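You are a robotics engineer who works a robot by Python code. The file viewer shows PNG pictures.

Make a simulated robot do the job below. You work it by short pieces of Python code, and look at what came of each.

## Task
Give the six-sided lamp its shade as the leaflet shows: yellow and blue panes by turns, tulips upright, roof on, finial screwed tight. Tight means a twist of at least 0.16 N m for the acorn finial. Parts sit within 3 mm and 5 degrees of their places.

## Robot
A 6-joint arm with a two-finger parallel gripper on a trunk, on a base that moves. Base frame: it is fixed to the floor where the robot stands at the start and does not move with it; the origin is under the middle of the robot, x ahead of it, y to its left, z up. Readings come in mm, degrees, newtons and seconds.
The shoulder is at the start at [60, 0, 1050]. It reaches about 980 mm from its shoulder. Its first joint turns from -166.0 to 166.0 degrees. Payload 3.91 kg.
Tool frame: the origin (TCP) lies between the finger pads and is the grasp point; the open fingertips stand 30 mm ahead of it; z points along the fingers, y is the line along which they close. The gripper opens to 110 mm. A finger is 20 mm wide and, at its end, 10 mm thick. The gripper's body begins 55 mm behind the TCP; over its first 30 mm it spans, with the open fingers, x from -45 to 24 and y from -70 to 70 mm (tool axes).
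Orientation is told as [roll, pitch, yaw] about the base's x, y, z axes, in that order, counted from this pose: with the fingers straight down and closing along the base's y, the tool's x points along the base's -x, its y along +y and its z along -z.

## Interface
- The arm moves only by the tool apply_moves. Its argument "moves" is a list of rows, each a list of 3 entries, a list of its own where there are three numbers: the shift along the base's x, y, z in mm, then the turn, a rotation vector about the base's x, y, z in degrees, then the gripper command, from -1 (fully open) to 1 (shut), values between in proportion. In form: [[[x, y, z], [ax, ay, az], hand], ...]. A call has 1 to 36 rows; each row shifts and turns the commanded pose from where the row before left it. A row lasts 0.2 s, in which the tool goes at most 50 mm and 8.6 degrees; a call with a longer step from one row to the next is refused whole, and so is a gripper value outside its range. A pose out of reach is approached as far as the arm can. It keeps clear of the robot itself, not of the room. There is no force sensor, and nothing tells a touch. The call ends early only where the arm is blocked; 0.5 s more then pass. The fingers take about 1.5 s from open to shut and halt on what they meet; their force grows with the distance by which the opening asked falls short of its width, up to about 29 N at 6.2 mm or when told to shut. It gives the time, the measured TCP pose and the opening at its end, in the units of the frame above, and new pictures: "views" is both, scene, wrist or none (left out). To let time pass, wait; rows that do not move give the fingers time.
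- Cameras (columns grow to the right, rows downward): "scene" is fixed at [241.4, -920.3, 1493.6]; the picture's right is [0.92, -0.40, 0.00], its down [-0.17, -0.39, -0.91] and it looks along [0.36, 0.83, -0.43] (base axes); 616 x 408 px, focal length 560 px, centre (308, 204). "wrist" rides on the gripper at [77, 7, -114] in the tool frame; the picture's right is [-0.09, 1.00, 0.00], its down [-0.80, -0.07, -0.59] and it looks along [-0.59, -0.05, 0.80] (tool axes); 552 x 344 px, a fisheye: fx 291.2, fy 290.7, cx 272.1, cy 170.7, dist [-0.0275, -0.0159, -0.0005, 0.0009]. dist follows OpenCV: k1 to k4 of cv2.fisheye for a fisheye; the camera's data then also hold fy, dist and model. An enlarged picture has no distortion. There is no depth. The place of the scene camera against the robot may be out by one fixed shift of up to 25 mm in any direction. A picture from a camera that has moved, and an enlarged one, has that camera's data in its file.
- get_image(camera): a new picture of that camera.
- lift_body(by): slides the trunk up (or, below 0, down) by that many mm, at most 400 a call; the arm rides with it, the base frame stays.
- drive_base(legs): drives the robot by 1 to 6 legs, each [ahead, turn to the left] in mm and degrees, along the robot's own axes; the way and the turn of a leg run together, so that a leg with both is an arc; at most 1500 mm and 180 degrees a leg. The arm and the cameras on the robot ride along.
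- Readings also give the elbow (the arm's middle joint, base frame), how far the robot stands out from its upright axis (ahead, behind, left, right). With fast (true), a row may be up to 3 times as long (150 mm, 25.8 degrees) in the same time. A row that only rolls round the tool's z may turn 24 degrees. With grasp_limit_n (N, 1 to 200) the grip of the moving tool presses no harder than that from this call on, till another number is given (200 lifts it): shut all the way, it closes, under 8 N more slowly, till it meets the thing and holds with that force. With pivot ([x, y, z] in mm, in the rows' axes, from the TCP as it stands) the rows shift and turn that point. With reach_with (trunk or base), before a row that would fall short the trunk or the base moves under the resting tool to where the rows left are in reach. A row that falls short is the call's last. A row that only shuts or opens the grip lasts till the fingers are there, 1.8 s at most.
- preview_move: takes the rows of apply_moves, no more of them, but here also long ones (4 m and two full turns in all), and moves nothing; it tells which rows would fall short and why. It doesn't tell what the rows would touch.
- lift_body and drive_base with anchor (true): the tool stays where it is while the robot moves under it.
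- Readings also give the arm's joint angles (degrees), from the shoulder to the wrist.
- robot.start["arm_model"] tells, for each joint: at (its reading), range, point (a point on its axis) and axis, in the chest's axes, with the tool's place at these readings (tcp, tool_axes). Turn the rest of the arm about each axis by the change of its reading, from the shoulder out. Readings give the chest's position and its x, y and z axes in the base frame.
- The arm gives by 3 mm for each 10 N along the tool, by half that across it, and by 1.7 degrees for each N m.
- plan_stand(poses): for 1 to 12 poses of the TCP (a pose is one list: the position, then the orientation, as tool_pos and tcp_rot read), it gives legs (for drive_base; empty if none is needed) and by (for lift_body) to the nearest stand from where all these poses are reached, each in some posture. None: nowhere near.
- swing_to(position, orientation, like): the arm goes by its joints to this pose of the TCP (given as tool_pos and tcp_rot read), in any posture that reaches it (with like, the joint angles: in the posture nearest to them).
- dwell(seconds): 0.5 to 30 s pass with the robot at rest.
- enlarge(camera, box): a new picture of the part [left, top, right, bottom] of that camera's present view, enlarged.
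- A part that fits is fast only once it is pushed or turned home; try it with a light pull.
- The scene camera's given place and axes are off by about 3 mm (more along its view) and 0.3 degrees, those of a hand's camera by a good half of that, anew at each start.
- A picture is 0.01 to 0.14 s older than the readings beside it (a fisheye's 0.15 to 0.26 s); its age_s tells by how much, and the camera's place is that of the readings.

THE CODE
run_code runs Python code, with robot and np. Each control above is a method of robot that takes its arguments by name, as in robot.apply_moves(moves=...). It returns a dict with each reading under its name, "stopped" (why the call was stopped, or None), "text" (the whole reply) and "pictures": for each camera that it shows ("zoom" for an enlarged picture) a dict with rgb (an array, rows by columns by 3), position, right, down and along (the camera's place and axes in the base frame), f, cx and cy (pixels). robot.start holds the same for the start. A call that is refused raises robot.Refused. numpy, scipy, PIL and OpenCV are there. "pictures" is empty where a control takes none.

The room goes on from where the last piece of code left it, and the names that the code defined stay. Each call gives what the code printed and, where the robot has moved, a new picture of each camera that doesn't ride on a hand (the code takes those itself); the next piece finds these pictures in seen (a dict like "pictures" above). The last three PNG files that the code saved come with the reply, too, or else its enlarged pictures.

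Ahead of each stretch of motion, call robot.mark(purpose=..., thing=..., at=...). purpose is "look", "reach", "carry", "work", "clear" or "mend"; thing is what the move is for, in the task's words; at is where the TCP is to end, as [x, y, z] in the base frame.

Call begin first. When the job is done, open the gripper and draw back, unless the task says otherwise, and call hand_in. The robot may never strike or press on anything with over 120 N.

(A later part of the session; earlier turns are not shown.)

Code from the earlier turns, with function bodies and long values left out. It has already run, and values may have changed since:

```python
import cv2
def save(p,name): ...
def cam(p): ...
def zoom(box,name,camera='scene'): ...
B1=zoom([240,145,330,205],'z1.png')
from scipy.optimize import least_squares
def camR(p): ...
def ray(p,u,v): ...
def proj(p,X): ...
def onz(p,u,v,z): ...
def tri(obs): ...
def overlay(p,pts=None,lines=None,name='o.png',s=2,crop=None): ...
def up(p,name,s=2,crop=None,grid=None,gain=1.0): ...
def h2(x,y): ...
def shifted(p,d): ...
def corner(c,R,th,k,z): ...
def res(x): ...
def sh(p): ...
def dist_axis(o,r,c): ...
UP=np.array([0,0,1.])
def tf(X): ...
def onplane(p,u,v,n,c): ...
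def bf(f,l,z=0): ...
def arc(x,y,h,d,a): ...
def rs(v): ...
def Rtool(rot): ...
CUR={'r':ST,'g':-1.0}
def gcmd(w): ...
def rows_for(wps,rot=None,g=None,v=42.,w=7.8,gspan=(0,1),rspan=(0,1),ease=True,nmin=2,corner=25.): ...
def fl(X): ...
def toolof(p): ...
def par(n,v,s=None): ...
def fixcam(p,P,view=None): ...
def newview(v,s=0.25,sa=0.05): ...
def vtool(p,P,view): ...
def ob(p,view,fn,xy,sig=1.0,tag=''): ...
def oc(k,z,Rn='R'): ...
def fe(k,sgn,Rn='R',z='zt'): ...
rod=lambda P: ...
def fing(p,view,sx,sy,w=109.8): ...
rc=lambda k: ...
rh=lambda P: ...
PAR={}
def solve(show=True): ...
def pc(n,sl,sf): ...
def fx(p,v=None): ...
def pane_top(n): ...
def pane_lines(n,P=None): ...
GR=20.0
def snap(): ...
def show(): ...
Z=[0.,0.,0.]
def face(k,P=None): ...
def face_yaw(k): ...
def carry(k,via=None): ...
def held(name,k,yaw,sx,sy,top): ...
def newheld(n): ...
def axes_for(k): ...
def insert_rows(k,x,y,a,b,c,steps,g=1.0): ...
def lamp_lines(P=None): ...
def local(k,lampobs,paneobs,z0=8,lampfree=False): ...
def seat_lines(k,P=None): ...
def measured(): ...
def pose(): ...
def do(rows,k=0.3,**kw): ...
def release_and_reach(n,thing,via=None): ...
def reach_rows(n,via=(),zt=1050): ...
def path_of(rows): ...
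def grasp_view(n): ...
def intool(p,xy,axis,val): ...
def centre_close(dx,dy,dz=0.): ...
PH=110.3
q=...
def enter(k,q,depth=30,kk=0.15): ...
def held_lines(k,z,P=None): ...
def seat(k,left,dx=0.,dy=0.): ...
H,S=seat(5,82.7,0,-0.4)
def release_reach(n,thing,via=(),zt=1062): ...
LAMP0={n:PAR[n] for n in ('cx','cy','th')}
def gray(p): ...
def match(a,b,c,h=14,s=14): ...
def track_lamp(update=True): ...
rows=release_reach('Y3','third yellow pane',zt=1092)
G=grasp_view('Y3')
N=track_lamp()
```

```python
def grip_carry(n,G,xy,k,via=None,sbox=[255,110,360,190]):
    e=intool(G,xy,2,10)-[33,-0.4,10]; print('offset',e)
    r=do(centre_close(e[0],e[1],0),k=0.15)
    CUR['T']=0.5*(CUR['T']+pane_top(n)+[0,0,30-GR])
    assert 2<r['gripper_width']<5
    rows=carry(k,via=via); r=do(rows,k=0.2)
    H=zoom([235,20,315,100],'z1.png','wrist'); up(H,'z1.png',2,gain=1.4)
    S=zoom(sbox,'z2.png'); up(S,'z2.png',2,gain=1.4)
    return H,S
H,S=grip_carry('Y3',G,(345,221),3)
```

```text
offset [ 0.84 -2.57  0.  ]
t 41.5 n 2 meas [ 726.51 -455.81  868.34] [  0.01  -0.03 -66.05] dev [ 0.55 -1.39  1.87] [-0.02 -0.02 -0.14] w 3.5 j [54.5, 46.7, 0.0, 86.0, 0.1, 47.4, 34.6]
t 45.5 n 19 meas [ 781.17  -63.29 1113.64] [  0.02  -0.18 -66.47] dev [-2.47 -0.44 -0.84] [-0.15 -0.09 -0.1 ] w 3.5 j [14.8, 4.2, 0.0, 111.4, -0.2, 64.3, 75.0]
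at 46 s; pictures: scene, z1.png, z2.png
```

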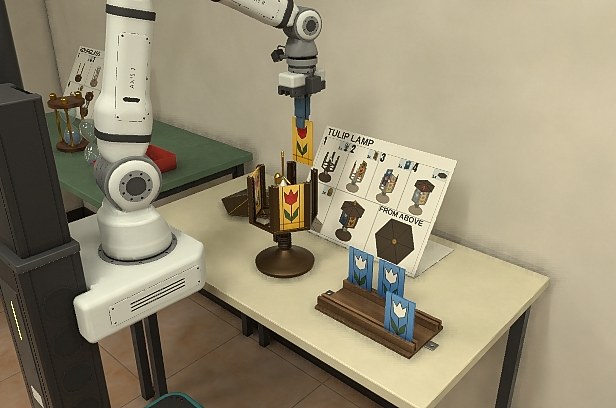

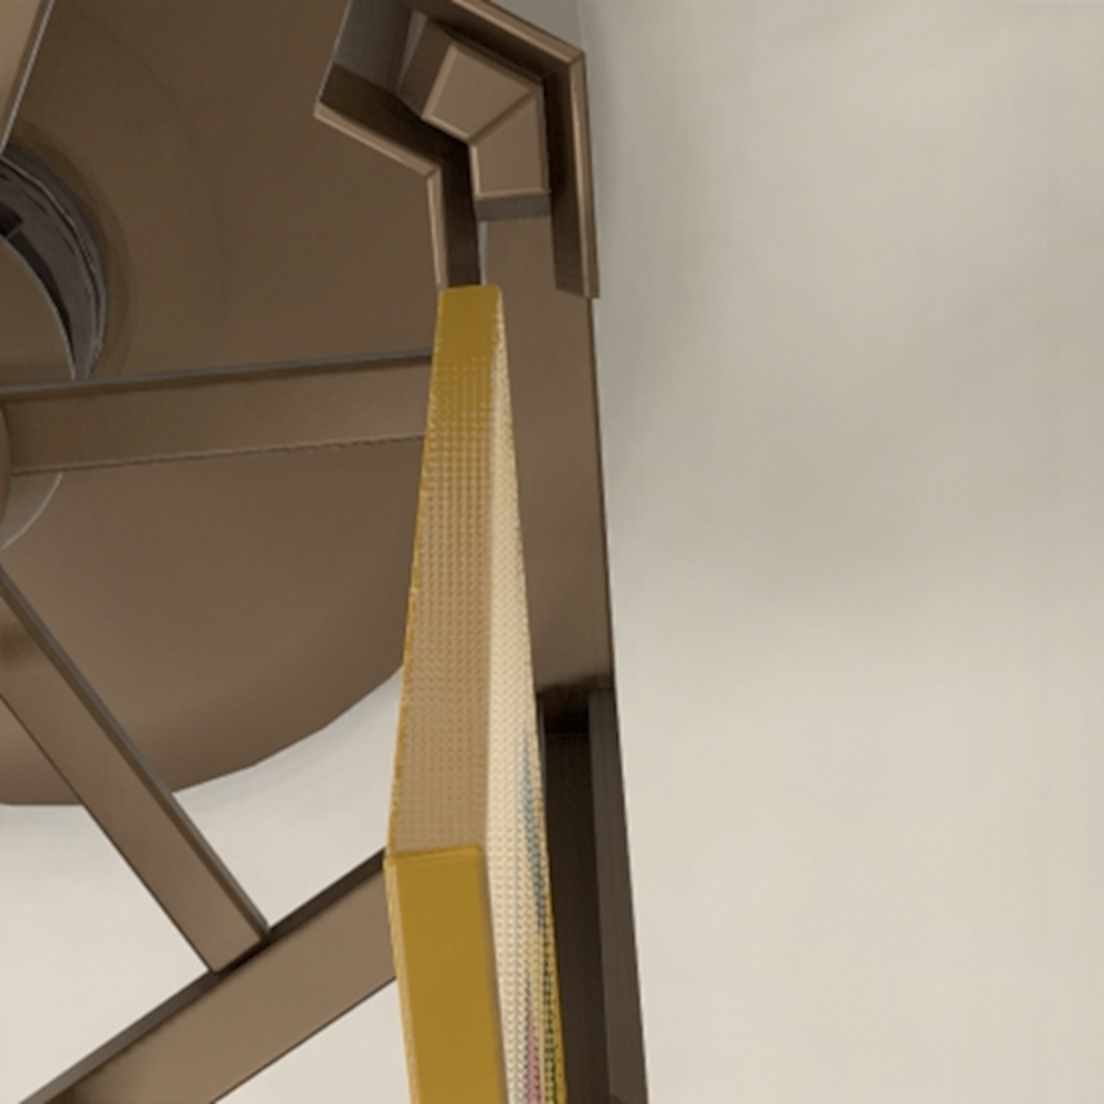

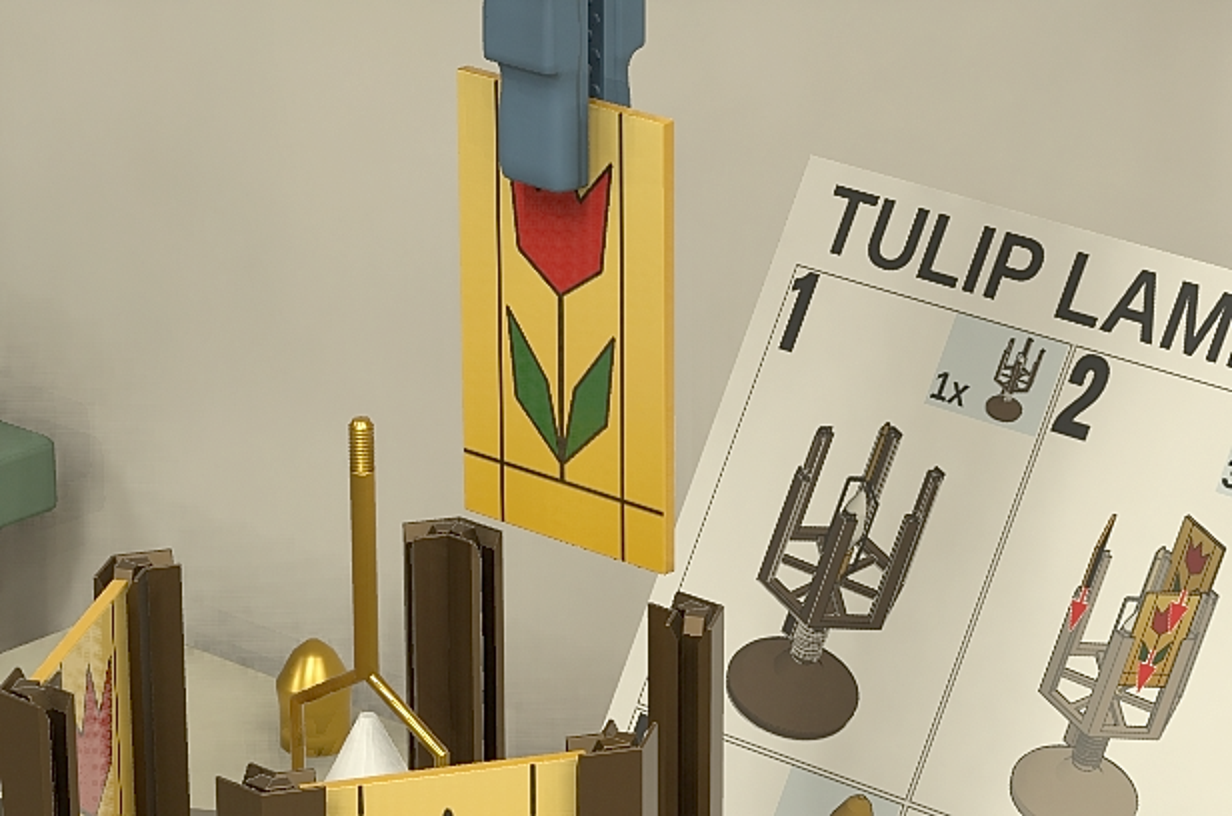

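```python
q=local(3,[(H,oc(4,'zt'),(585,54)),(H,fe(4,-1),(600,297)),(H,oc(4,'zt','Ri'),(425,178)),(H,fe(4,1,'Ri'),(314,117)),(H,fe(3,1,'R','zr'),(614,688))],
  [(H,(1,-1,0),(441,290)),(H,(1,1,0),(500,285)),(H,(1,-1,1),(385,856)),(H,(1,1,1),(483,846)),(S,(1,-1,1),(457,69)),(S,(-1,-1,1),(664,123)),(S,(-1,1,1),(674,120)),(S,(1,-1,0),(465,510)),(S,(-1,-1,0),(664,574))])
```

```text
ux=-0.10(0.24) uy=-0.93(0.22) uz=0.43(0.62) ua=0.05(0.08) ub=0.03(0.08) uc=0.10(0.13) hx=-1.18(0.11) hy=-2.84(0.20) hz=7.85(0.22) ha=-0.11(0.11) hb=-0.29(0.11) hc=0.14(0.31)
res [ 0.1 -0.7  0.2  0.6  0.3 -0.1 -1.4  0.5  0.4 -0.2  0.8  0.  -0.7 -0.1  0.7 -0.4 -0.5  0.5 -0.7 -0.4 -0.3 -0.2  0.  -0.5 -0.3  0.2  0.6  1.1]
at 46 s; pictures: none, as the robot has not moved
```

```python
def enter_look(k,q,sbox):
    r=enter(k,q)
    H=zoom([235,20,315,100],'z1.png','wrist'); up(H,'z1.png',2,gain=1.4)
    S=zoom(sbox,'z2.png'); overlay(fx(S),lines=lamp_lines()+held_lines(k,-30),name='z2.png')
    return H,S
H,S=enter_look(3,q,[240,125,345,200])
```

```text
t 47.3 n 8 meas [ 784.72  -62.66 1075.86] [ -0.12   0.19 -66.54] dev [-1.5  -0.27 -0.6 ] [-0.06 -0.01 -0.08] w 3.5 j [14.8, 7.0, 0.0, 114.4, 0.3, 58.9, 74.8]
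at 47 s; pictures: scene, z1.png, z2.png
```

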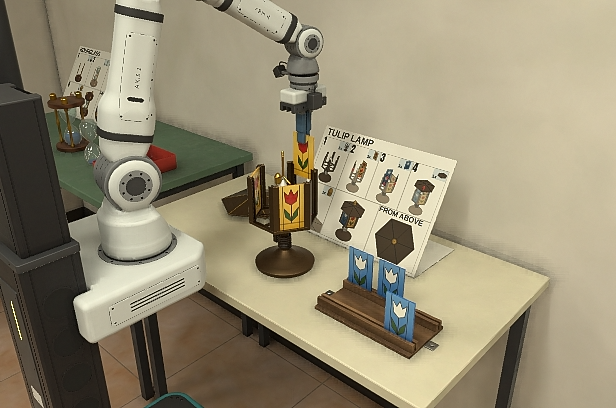

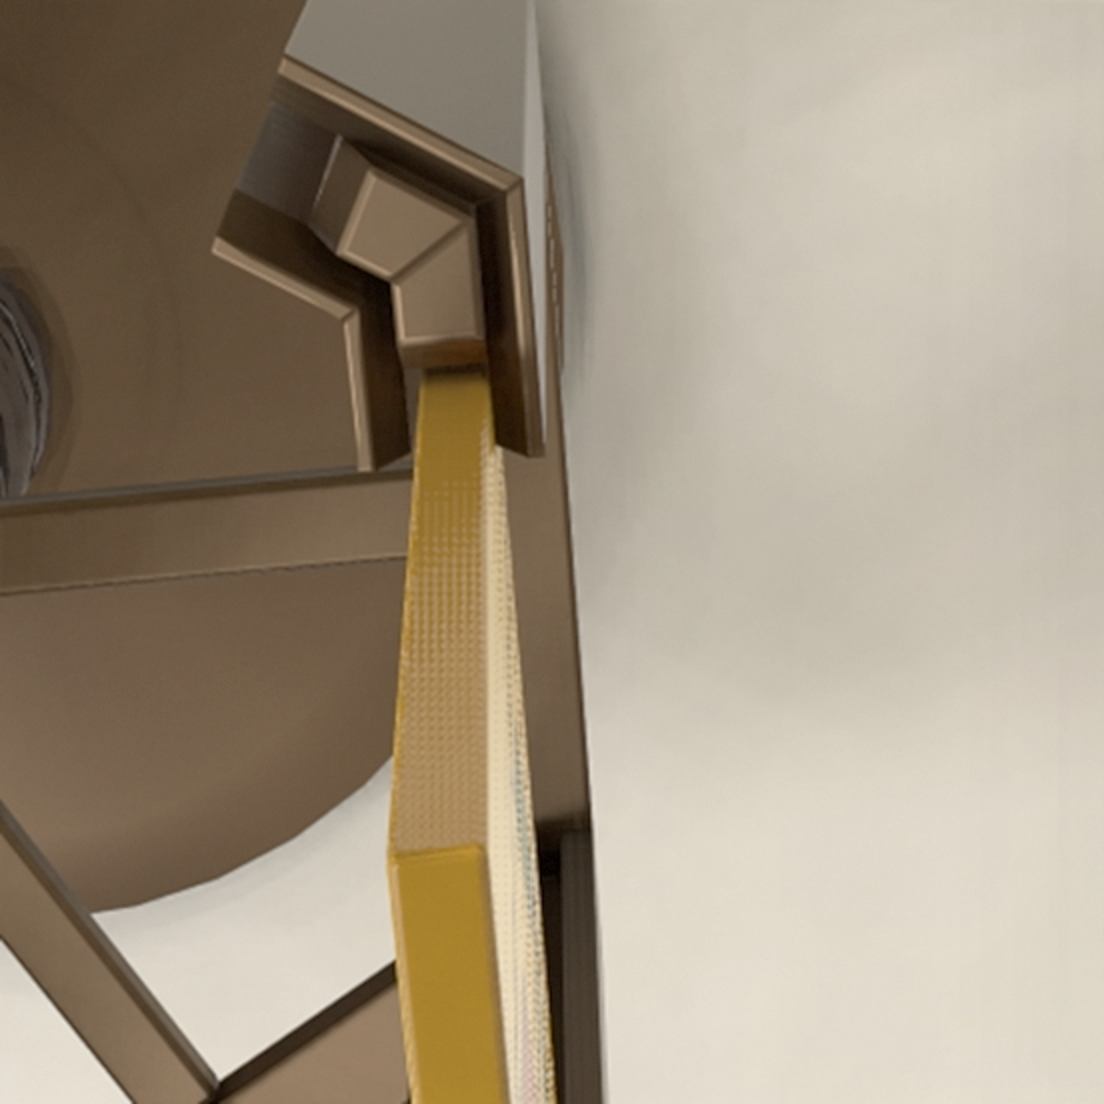

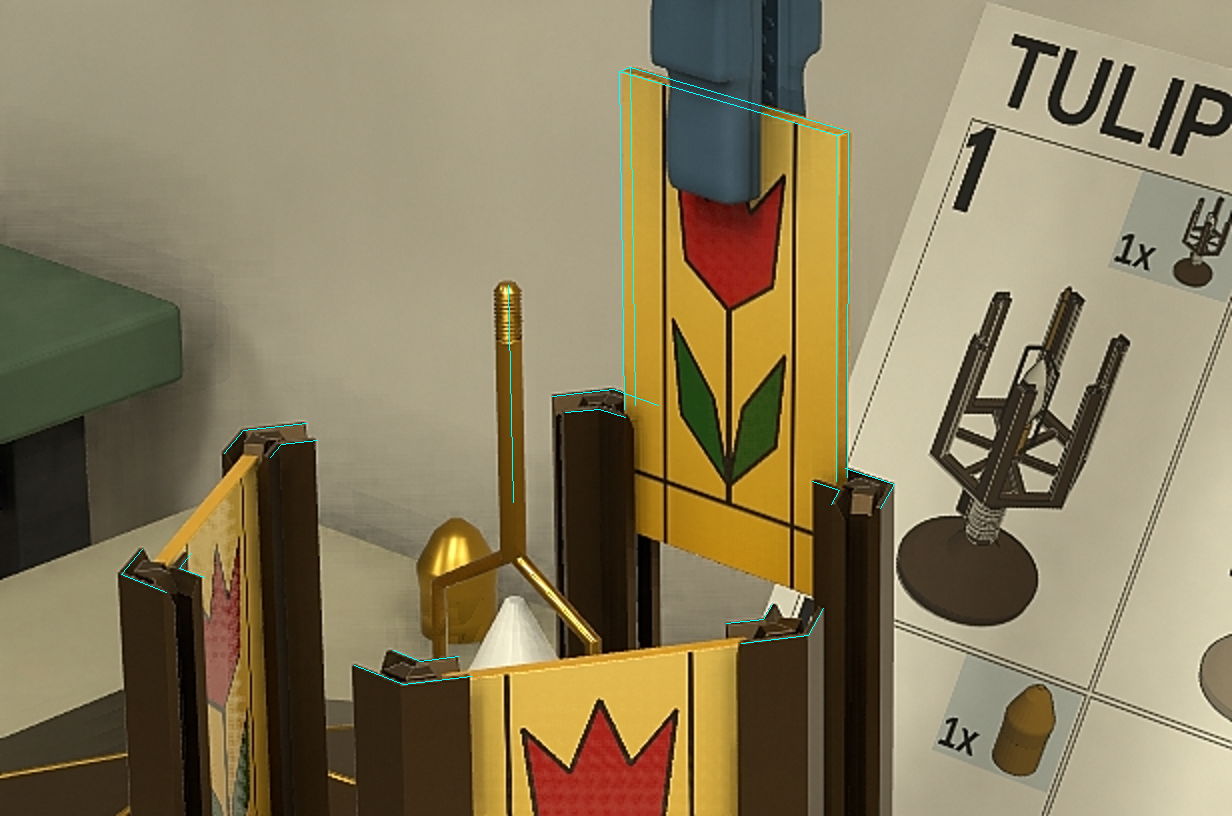

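```python
H,S=seat(3,82.5,0,-1.3)
```

```text
t 49.2 n 9 meas [784.65 -62.67 995.21] [ -0.03  -0.   -66.44] dev [-0.05 -0.25  1.34] [-0.19 -0.17  0.03] w 3.5 j [14.6, 13.2, 0.0, 120.8, 0.1, 46.0, 74.9]
at 49 s; pictures: scene, z1.png, z2.png
```

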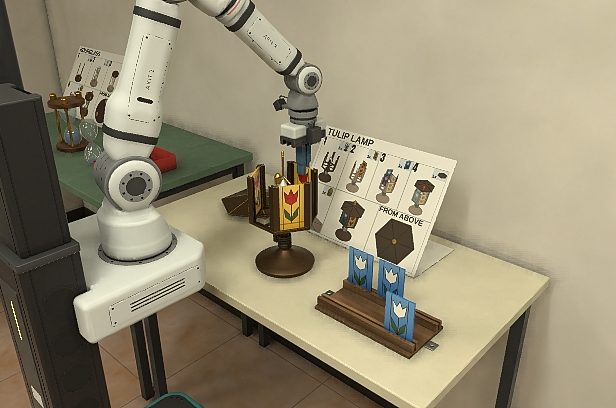

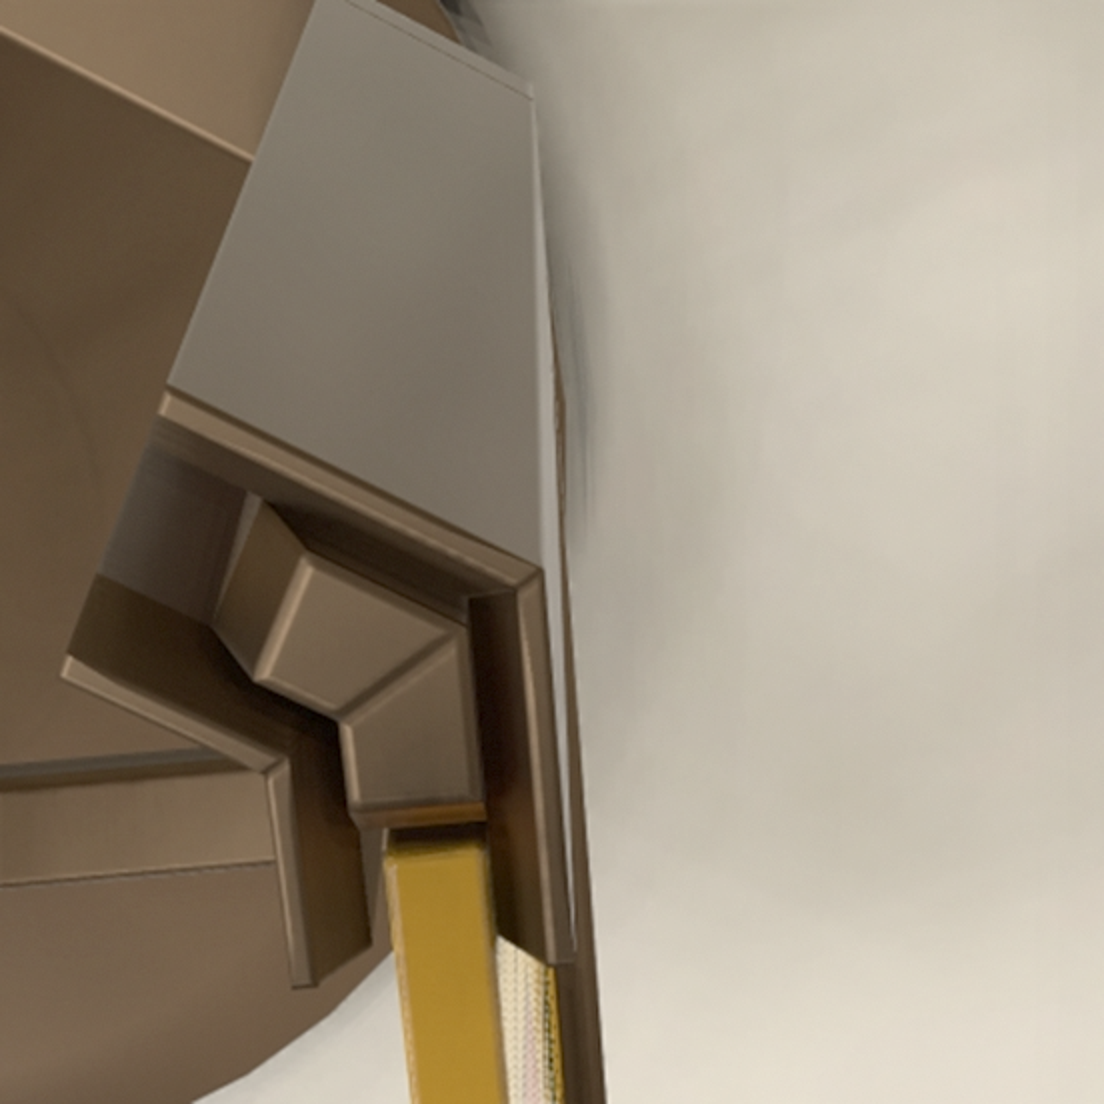

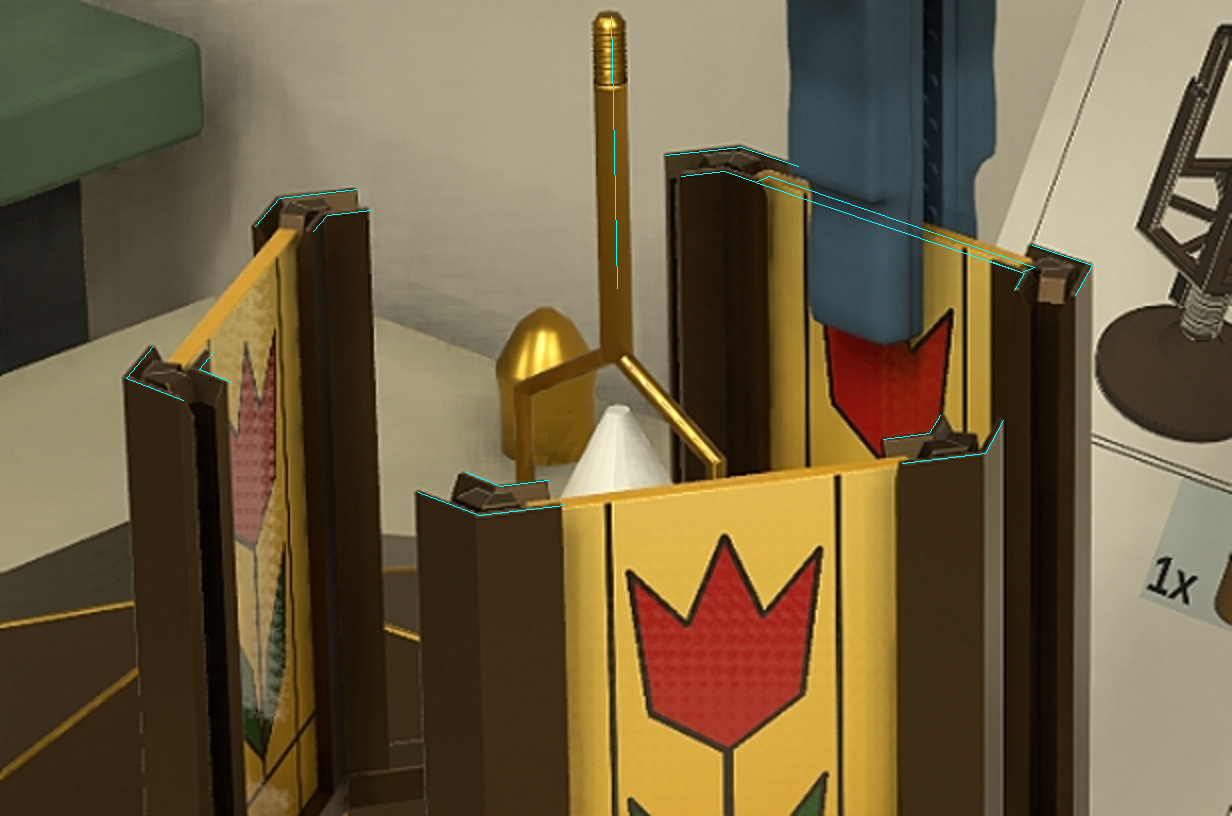

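```python
def release_reach(n,thing,via=(),zt=1062,down=0.):
    p0,_=pose(); t=pane_top(n)+[0,0,30-GR]
    if down: do([[[0,0,-down],Z,1.0]],k=0.1)
    robot.mark(purpose='clear',thing=CUR['thing'],at=fl(p0+[0,0,45]))
    do([[Z,Z,gcmd(22)]],k=0.1)
    CUR['thing']=thing; robot.mark(purpose='reach',thing=thing,at=fl(t))
    rows=reach_rows(n,via,zt=zt)
    return rows+[[Z,Z,rows[-1][2]]]
def next_pane(n,thing,kprev,bias=(0,0,0),**kw):
    rows=release_reach(n,thing,**kw)
    b=bf(*bias); m=len(rows)-5
    for a in rows[2:2+m-2]: a[0]=fl(np.array(a[0])+b/(m-2))
    r=do(rows,k=0.2); G=grasp_view(n)
    N=track_lamp(); overlay(fx(N),lines=lamp_lines()[1:]+seat_lines(kprev),name='z2.png')
    return G
G=next_pane('B1','first blue pane',3,down=1.0,bias=(-1,0,0))
```

```text
t 49.6 n 1 meas [784.67 -62.87 994.8 ] [ -0.05   0.08 -66.45] dev [-0.02 -0.41  1.74] [-0.1  -0.1   0.02] w 3.5 j [14.7, 13.2, 0.0, 120.8, 0.2, 46.0, 74.7]
t 50.5 n 1 meas [785.12 -61.83 994.71] [  0.01   0.14 -66.5 ] dev [0.44 0.67 1.47] [-0.01 -0.12 -0.04] w 22.1 j [14.7, 13.2, 0.0, 120.9, 0.2, 45.9, 74.8]
t 53.6 n 14 meas [ 727.3  -288.38  868.13] [ -0.02   0.12 -65.89] dev [-0.12  0.68  1.75] [0.11 0.07 0.01] w 22.1 j [43.4, 33.6, 0.0, 113.4, 0.3, 33.1, 45.5]
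lamp moved [-0.28  0.34 -0.38] res [-0.1  0.1  0.  -0.1  0.2 -0.   0.1 -0.  -0.1  0.  -0.1 -0.1] scores [0.93, 0.86, 0.96, 0.97, 0.94, 0.86]
at 54 s; pictures: scene, z1.png, z2.png
```

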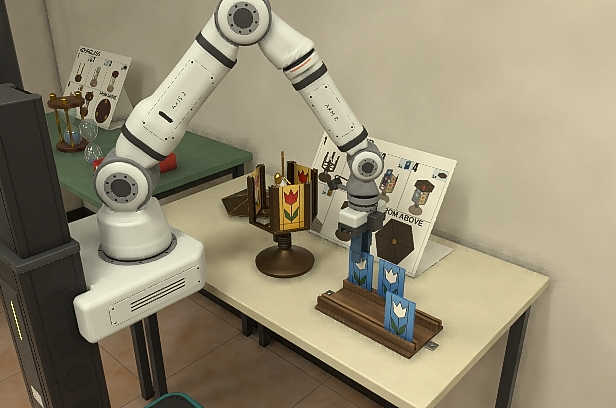

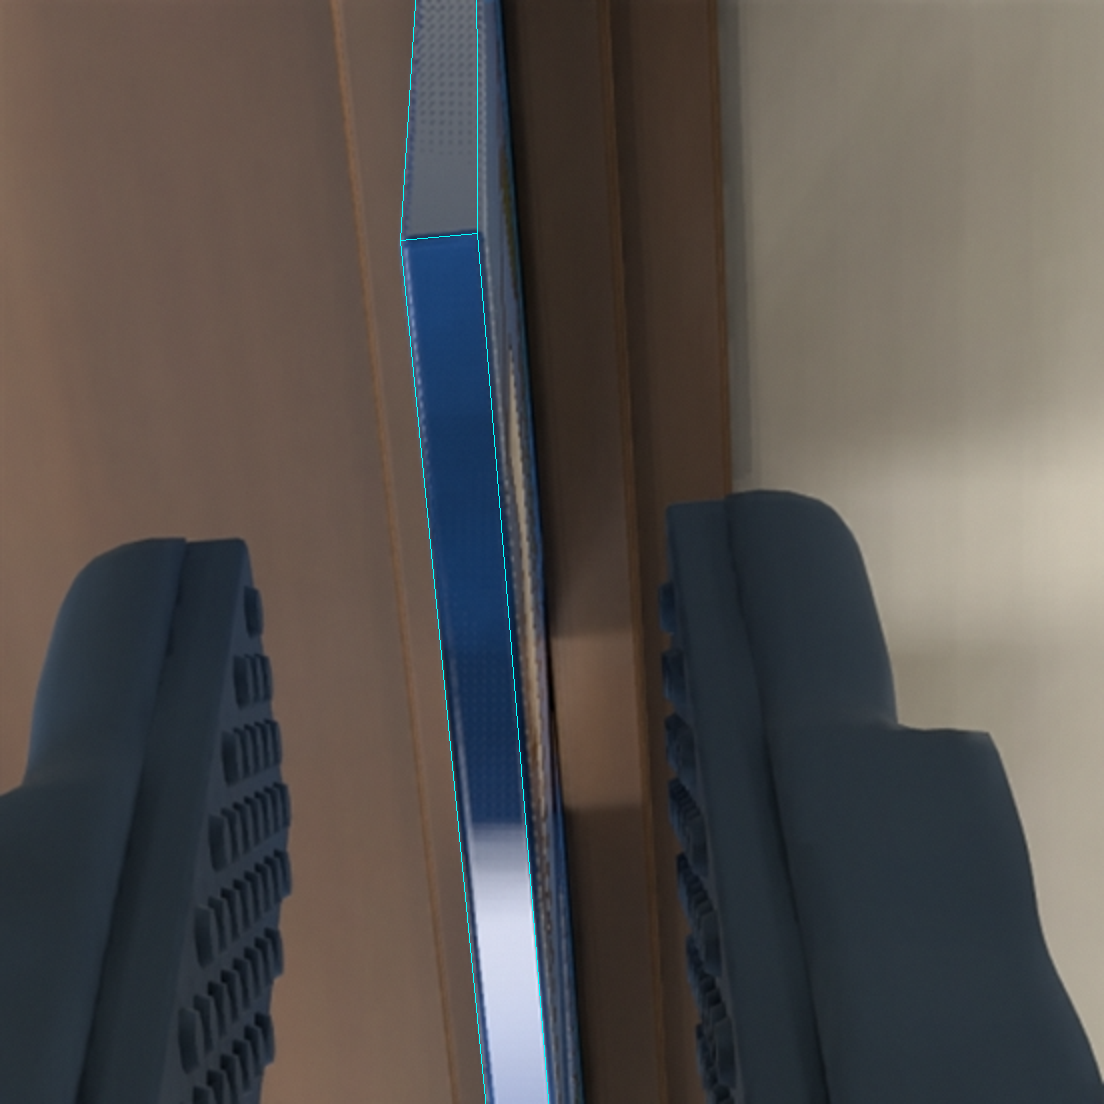

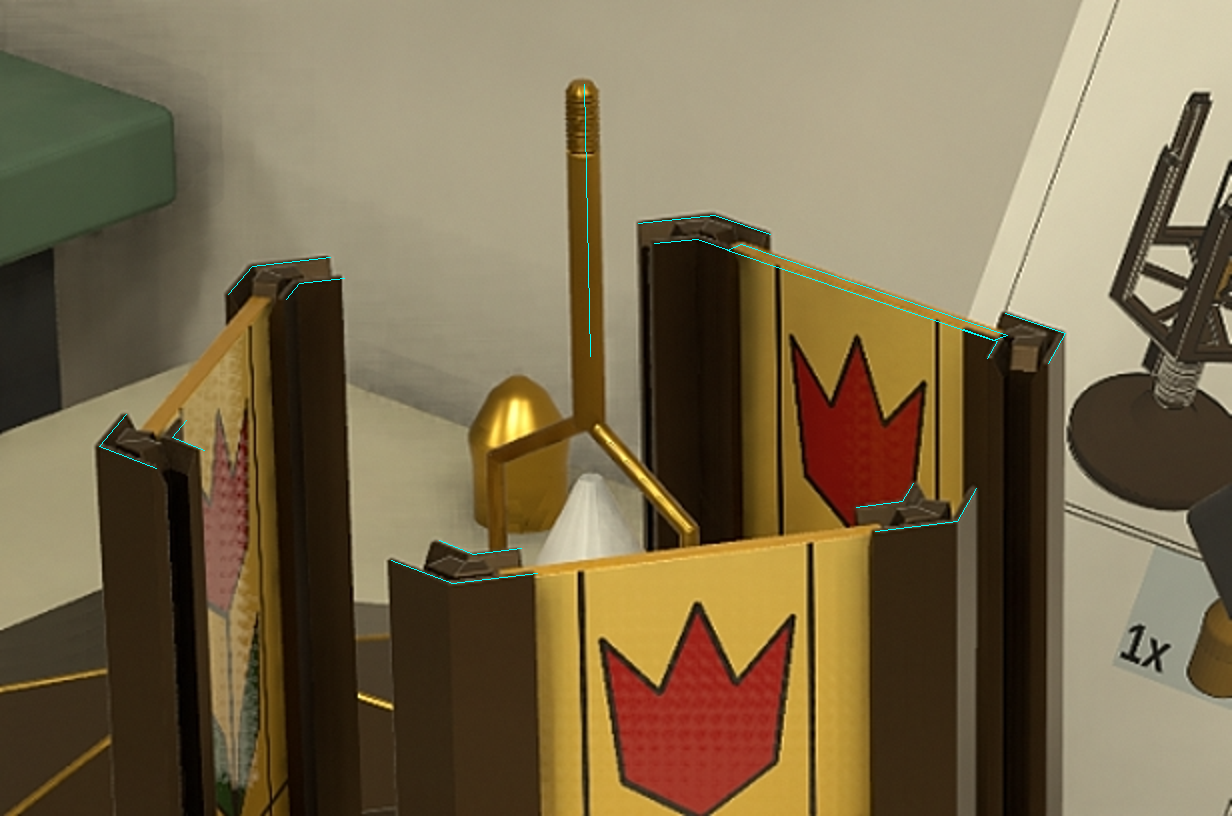

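```python
def grip_carry(n,G,xy,k,via=None,sbox=[255,110,360,190],dz=0.):
    e=intool(G,xy,2,10-dz)-[33,-0.4,10]; print('offset',e)
    r=do(centre_close(e[0],e[1],dz),k=0.15)
    CUR['T']=0.5*(CUR['T']+pane_top(n)+[0,0,30-GR])
    assert 2<r['gripper_width']<5
    rows=carry(k,via=via); r=do(rows,k=0.2)
    H=zoom([235,20,315,100],'z1.png','wrist'); up(H,'z1.png',2,gain=1.4)
    S=zoom(sbox,'z2.png'); up(S,'z2.png',2,gain=1.4)
    return H,S
H,S=grip_carry('B1',G,(440,236),4,via=[bf(788,-70)],sbox=[225,105,330,185],dz=-1.2)
```

```text
offset [-0.62  1.66  1.2 ]
t 55.5 n 2 meas [ 728.03 -288.02  866.  ] [ -0.18   0.23 -65.97] dev [-1.02  1.53  0.47] [ 0.12  0.24 -0.08] w 3.1 j [43.2, 33.9, 0.0, 112.9, 0.1, 33.5, 45.9]
t 59.2 n 17 meas [ 749.85   -0.69 1114.79] [ 0.1   0.   -6.28] dev [0.38 1.35 0.31] [ 0.1  -0.01  0.07] w 3.1 j [7.2, -1.6, 0.0, 117.9, 0.2, 63.8, 22.2]
at 59 s; pictures: scene, z1.png, z2.png
```

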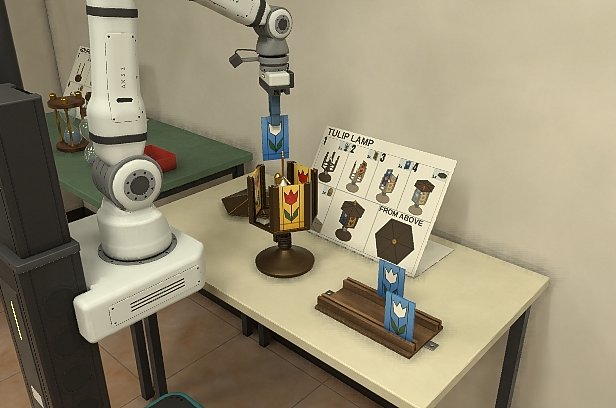

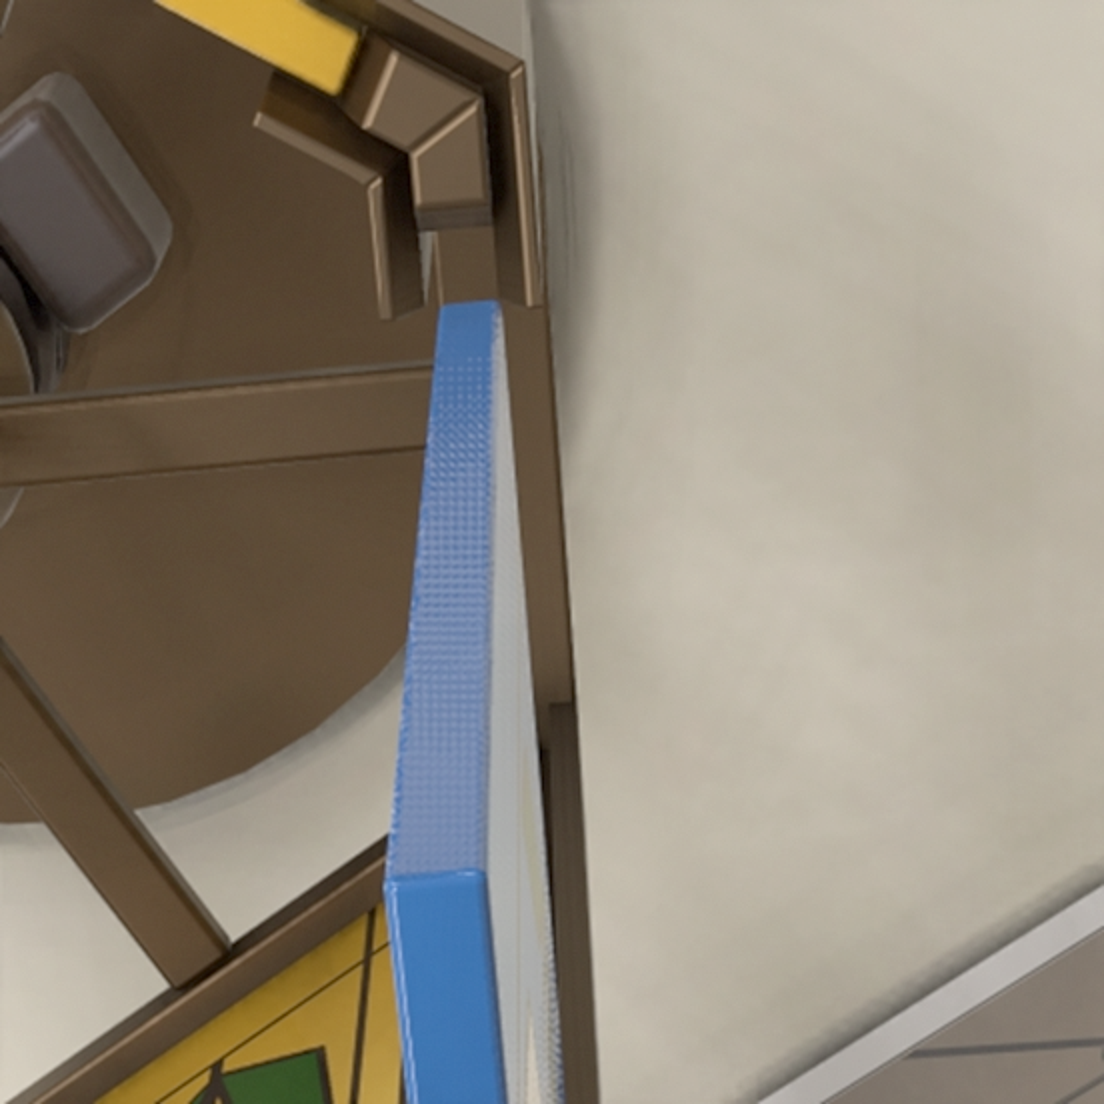

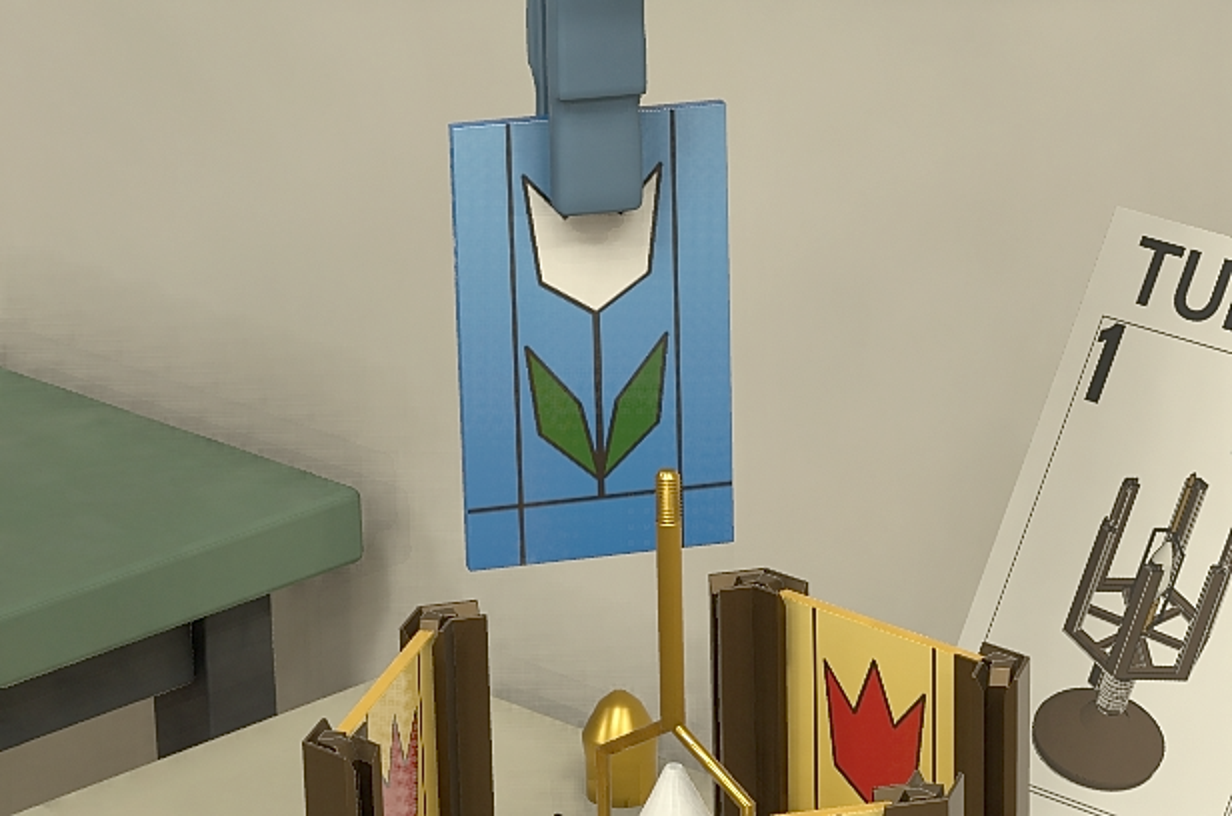

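```python
q=local(4,[(H,oc(5,'zt'),(524,61)),(H,fe(5,-1),(542,306)),(H,oc(5,'zt','Ri'),(365,185)),(H,fe(5,-1,'Ri'),(378,320)),(H,fe(5,1,'Ri'),(253,126)),(H,fe(4,1,'R','zr'),(575,702))],
  [(H,(1,-1,0),(441,305)),(H,(1,1,0),(497,300)),(H,(1,-1,1),(385,879)),(H,(1,1,1),(483,869)),(S,(1,-1,1),(453,127)),(S,(-1,-1,1),(725,104)),(S,(1,-1,0),(471,571)),(S,(-1,-1,0),(734,541))])
if max(abs(q['hx']),abs(q['hy']))<3 and abs(q['hb'])<1.2 and 5<q['hz']<12: H,S=enter_look(4,q,[228,120,340,195])
```

```text
ux=1.92(0.23) uy=-0.57(0.27) uz=-0.49(0.62) ua=-0.01(0.09) ub=0.13(0.10) uc=0.06(0.12) hx=-1.50(0.11) hy=1.09(0.31) hz=10.05(0.28) ha=-0.10(0.11) hb=-0.18(0.12) hc=0.27(0.51)
res [ 0.   0.4 -0.4  0.3  0.5  0.5  0.5  0.5 -0.7  0.1 -0.  -1.9 -0.  -0.2  0.1 -0.3  0.3 -0.5 -0.3  0.4  0.3 -0.2  1.1 -1.4  0.5  0.5  1.   0.3]
t 60.9 n 8 meas [ 748.95   -1.72 1074.1 ] [ 0.08  0.14 -6.36] dev [ 0.81  0.24 -0.38] [ 0.15 -0.06  0.11] w 3.1 j [7.4, 0.5, 0.0, 122.3, 0.3, 57.3, 22.0]
at 61 s; pictures: scene, z1.png, z2.png
```

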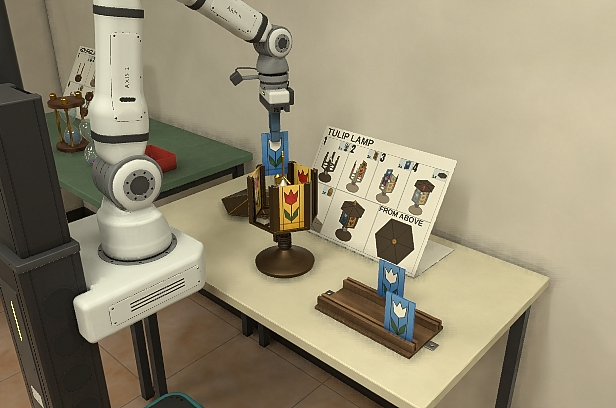

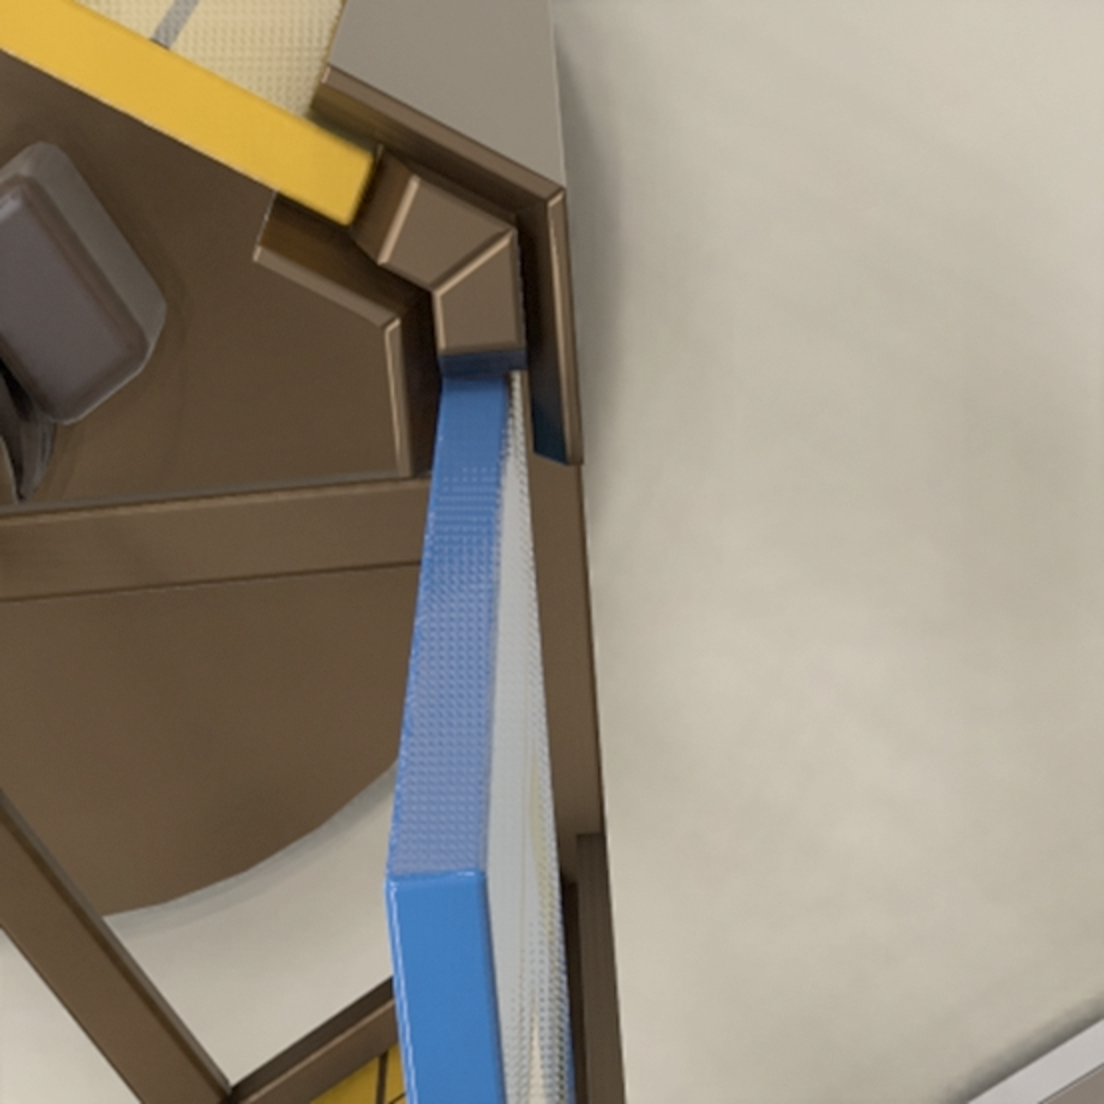

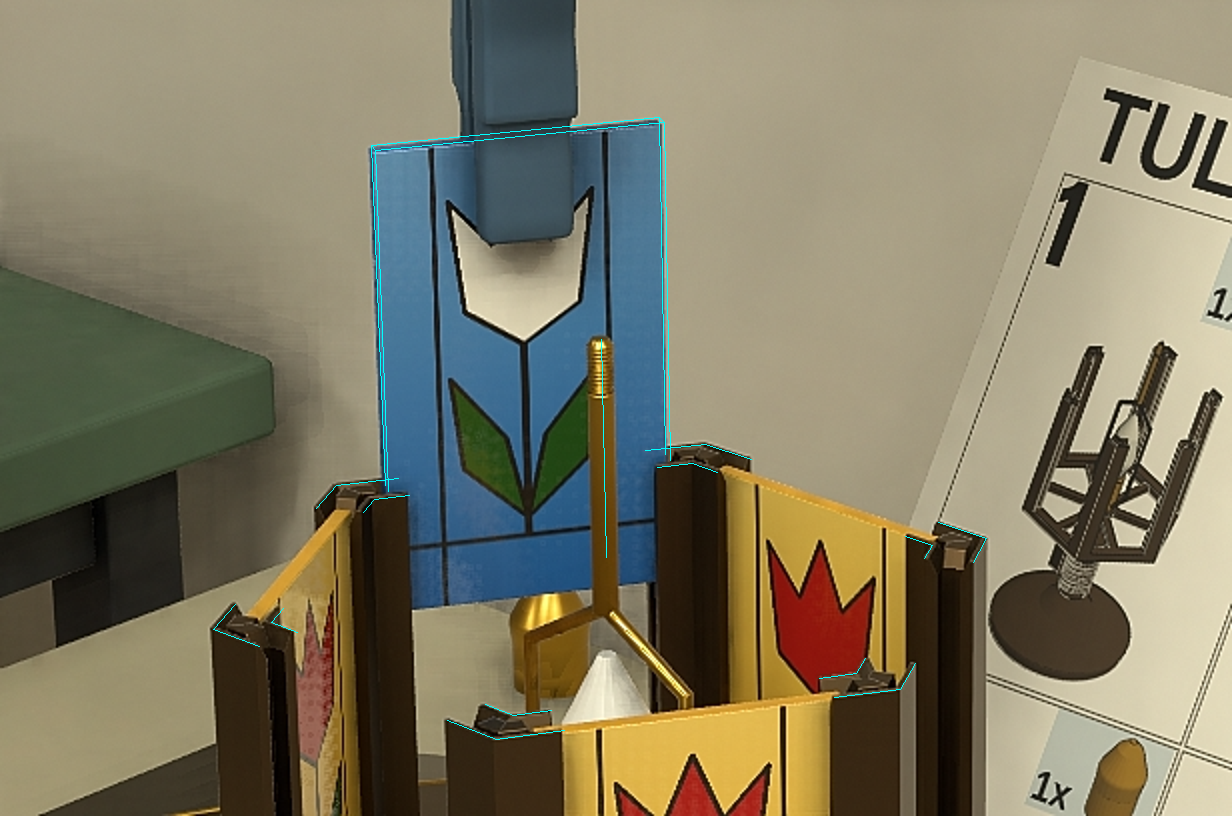

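```python
H,S=seat(4,83.0,0,1.2)
```

```text
t 62.8 n 9 meas [749.07  -0.72 993.85] [-0.14  0.12 -6.36] dev [0.2  0.17 2.43] [-0.1  -0.05  0.1 ] w 3.1 j [7.1, 7.8, 0.0, 128.7, 0.0, 43.7, 22.4]
at 63 s; pictures: scene, z1.png, z2.png
```

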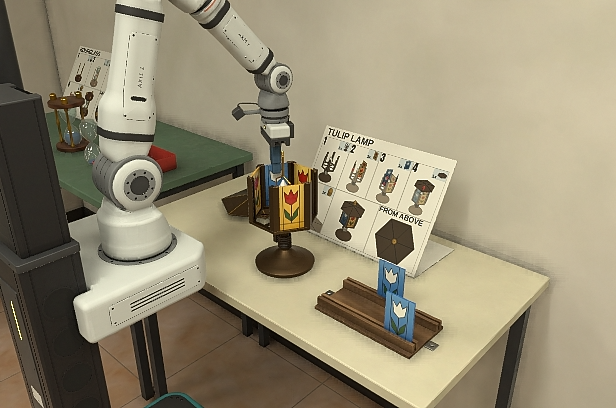

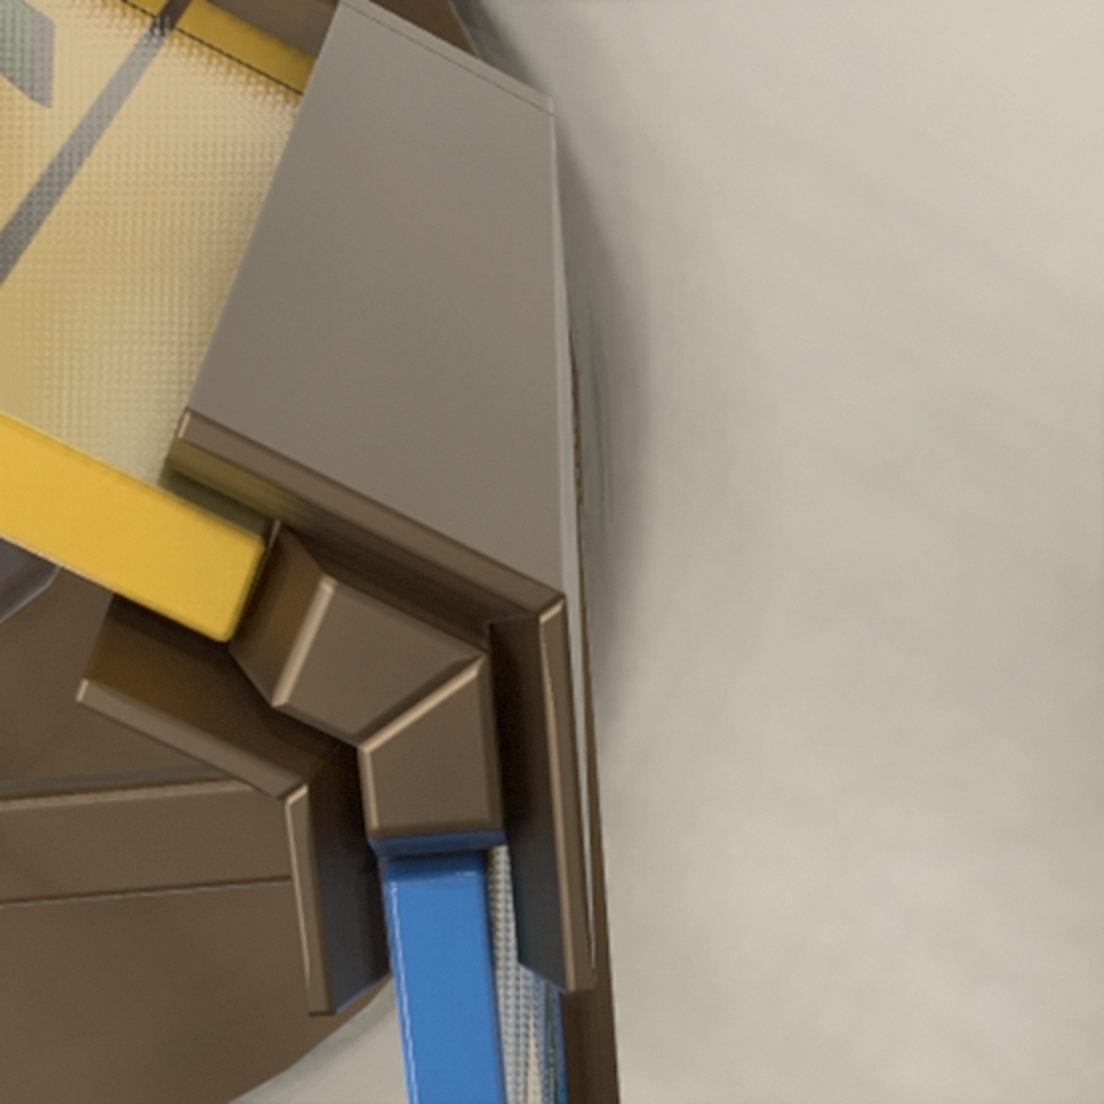

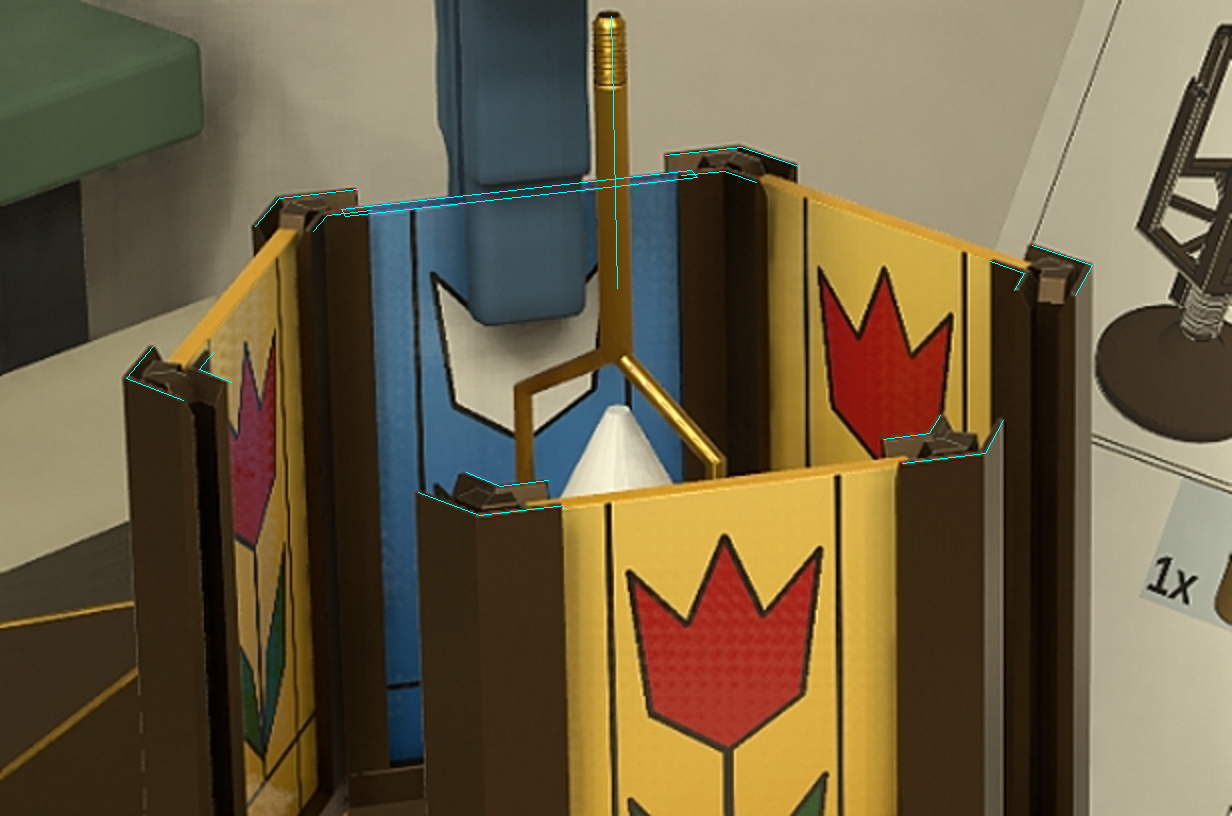

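```python
G=next_pane('B2','second blue pane',4,zt=1094,bias=(-0.8,0,-0.8))
```

```text
t 63.6 n 1 meas [749.03  -0.73 993.64] [-0.16  0.13 -6.35] dev [0.13 0.14 1.85] [-0.1  -0.03  0.09] w 22.0 j [7.1, 7.8, 0.0, 128.7, 0.0, 43.7, 22.5]
t 67.7 n 19 meas [ 728.65 -371.76  866.03] [  0.32   0.03 -65.78] dev [1.44 0.42 0.45] [ 0.16 -0.28  0.12] w 22.0 j [49.7, 39.5, 0.0, 101.1, 0.5, 39.3, 38.9]
lamp moved [-0.26  0.39 -0.37] res [-0.1  0.1  0.2 -0.1  0.1 -0.1 -0.1  0.1 -0.1 -0.1] scores [0.93, 0.95, 0.97, 0.95, 0.87]
at 68 s; pictures: scene, z1.png, z2.png
```

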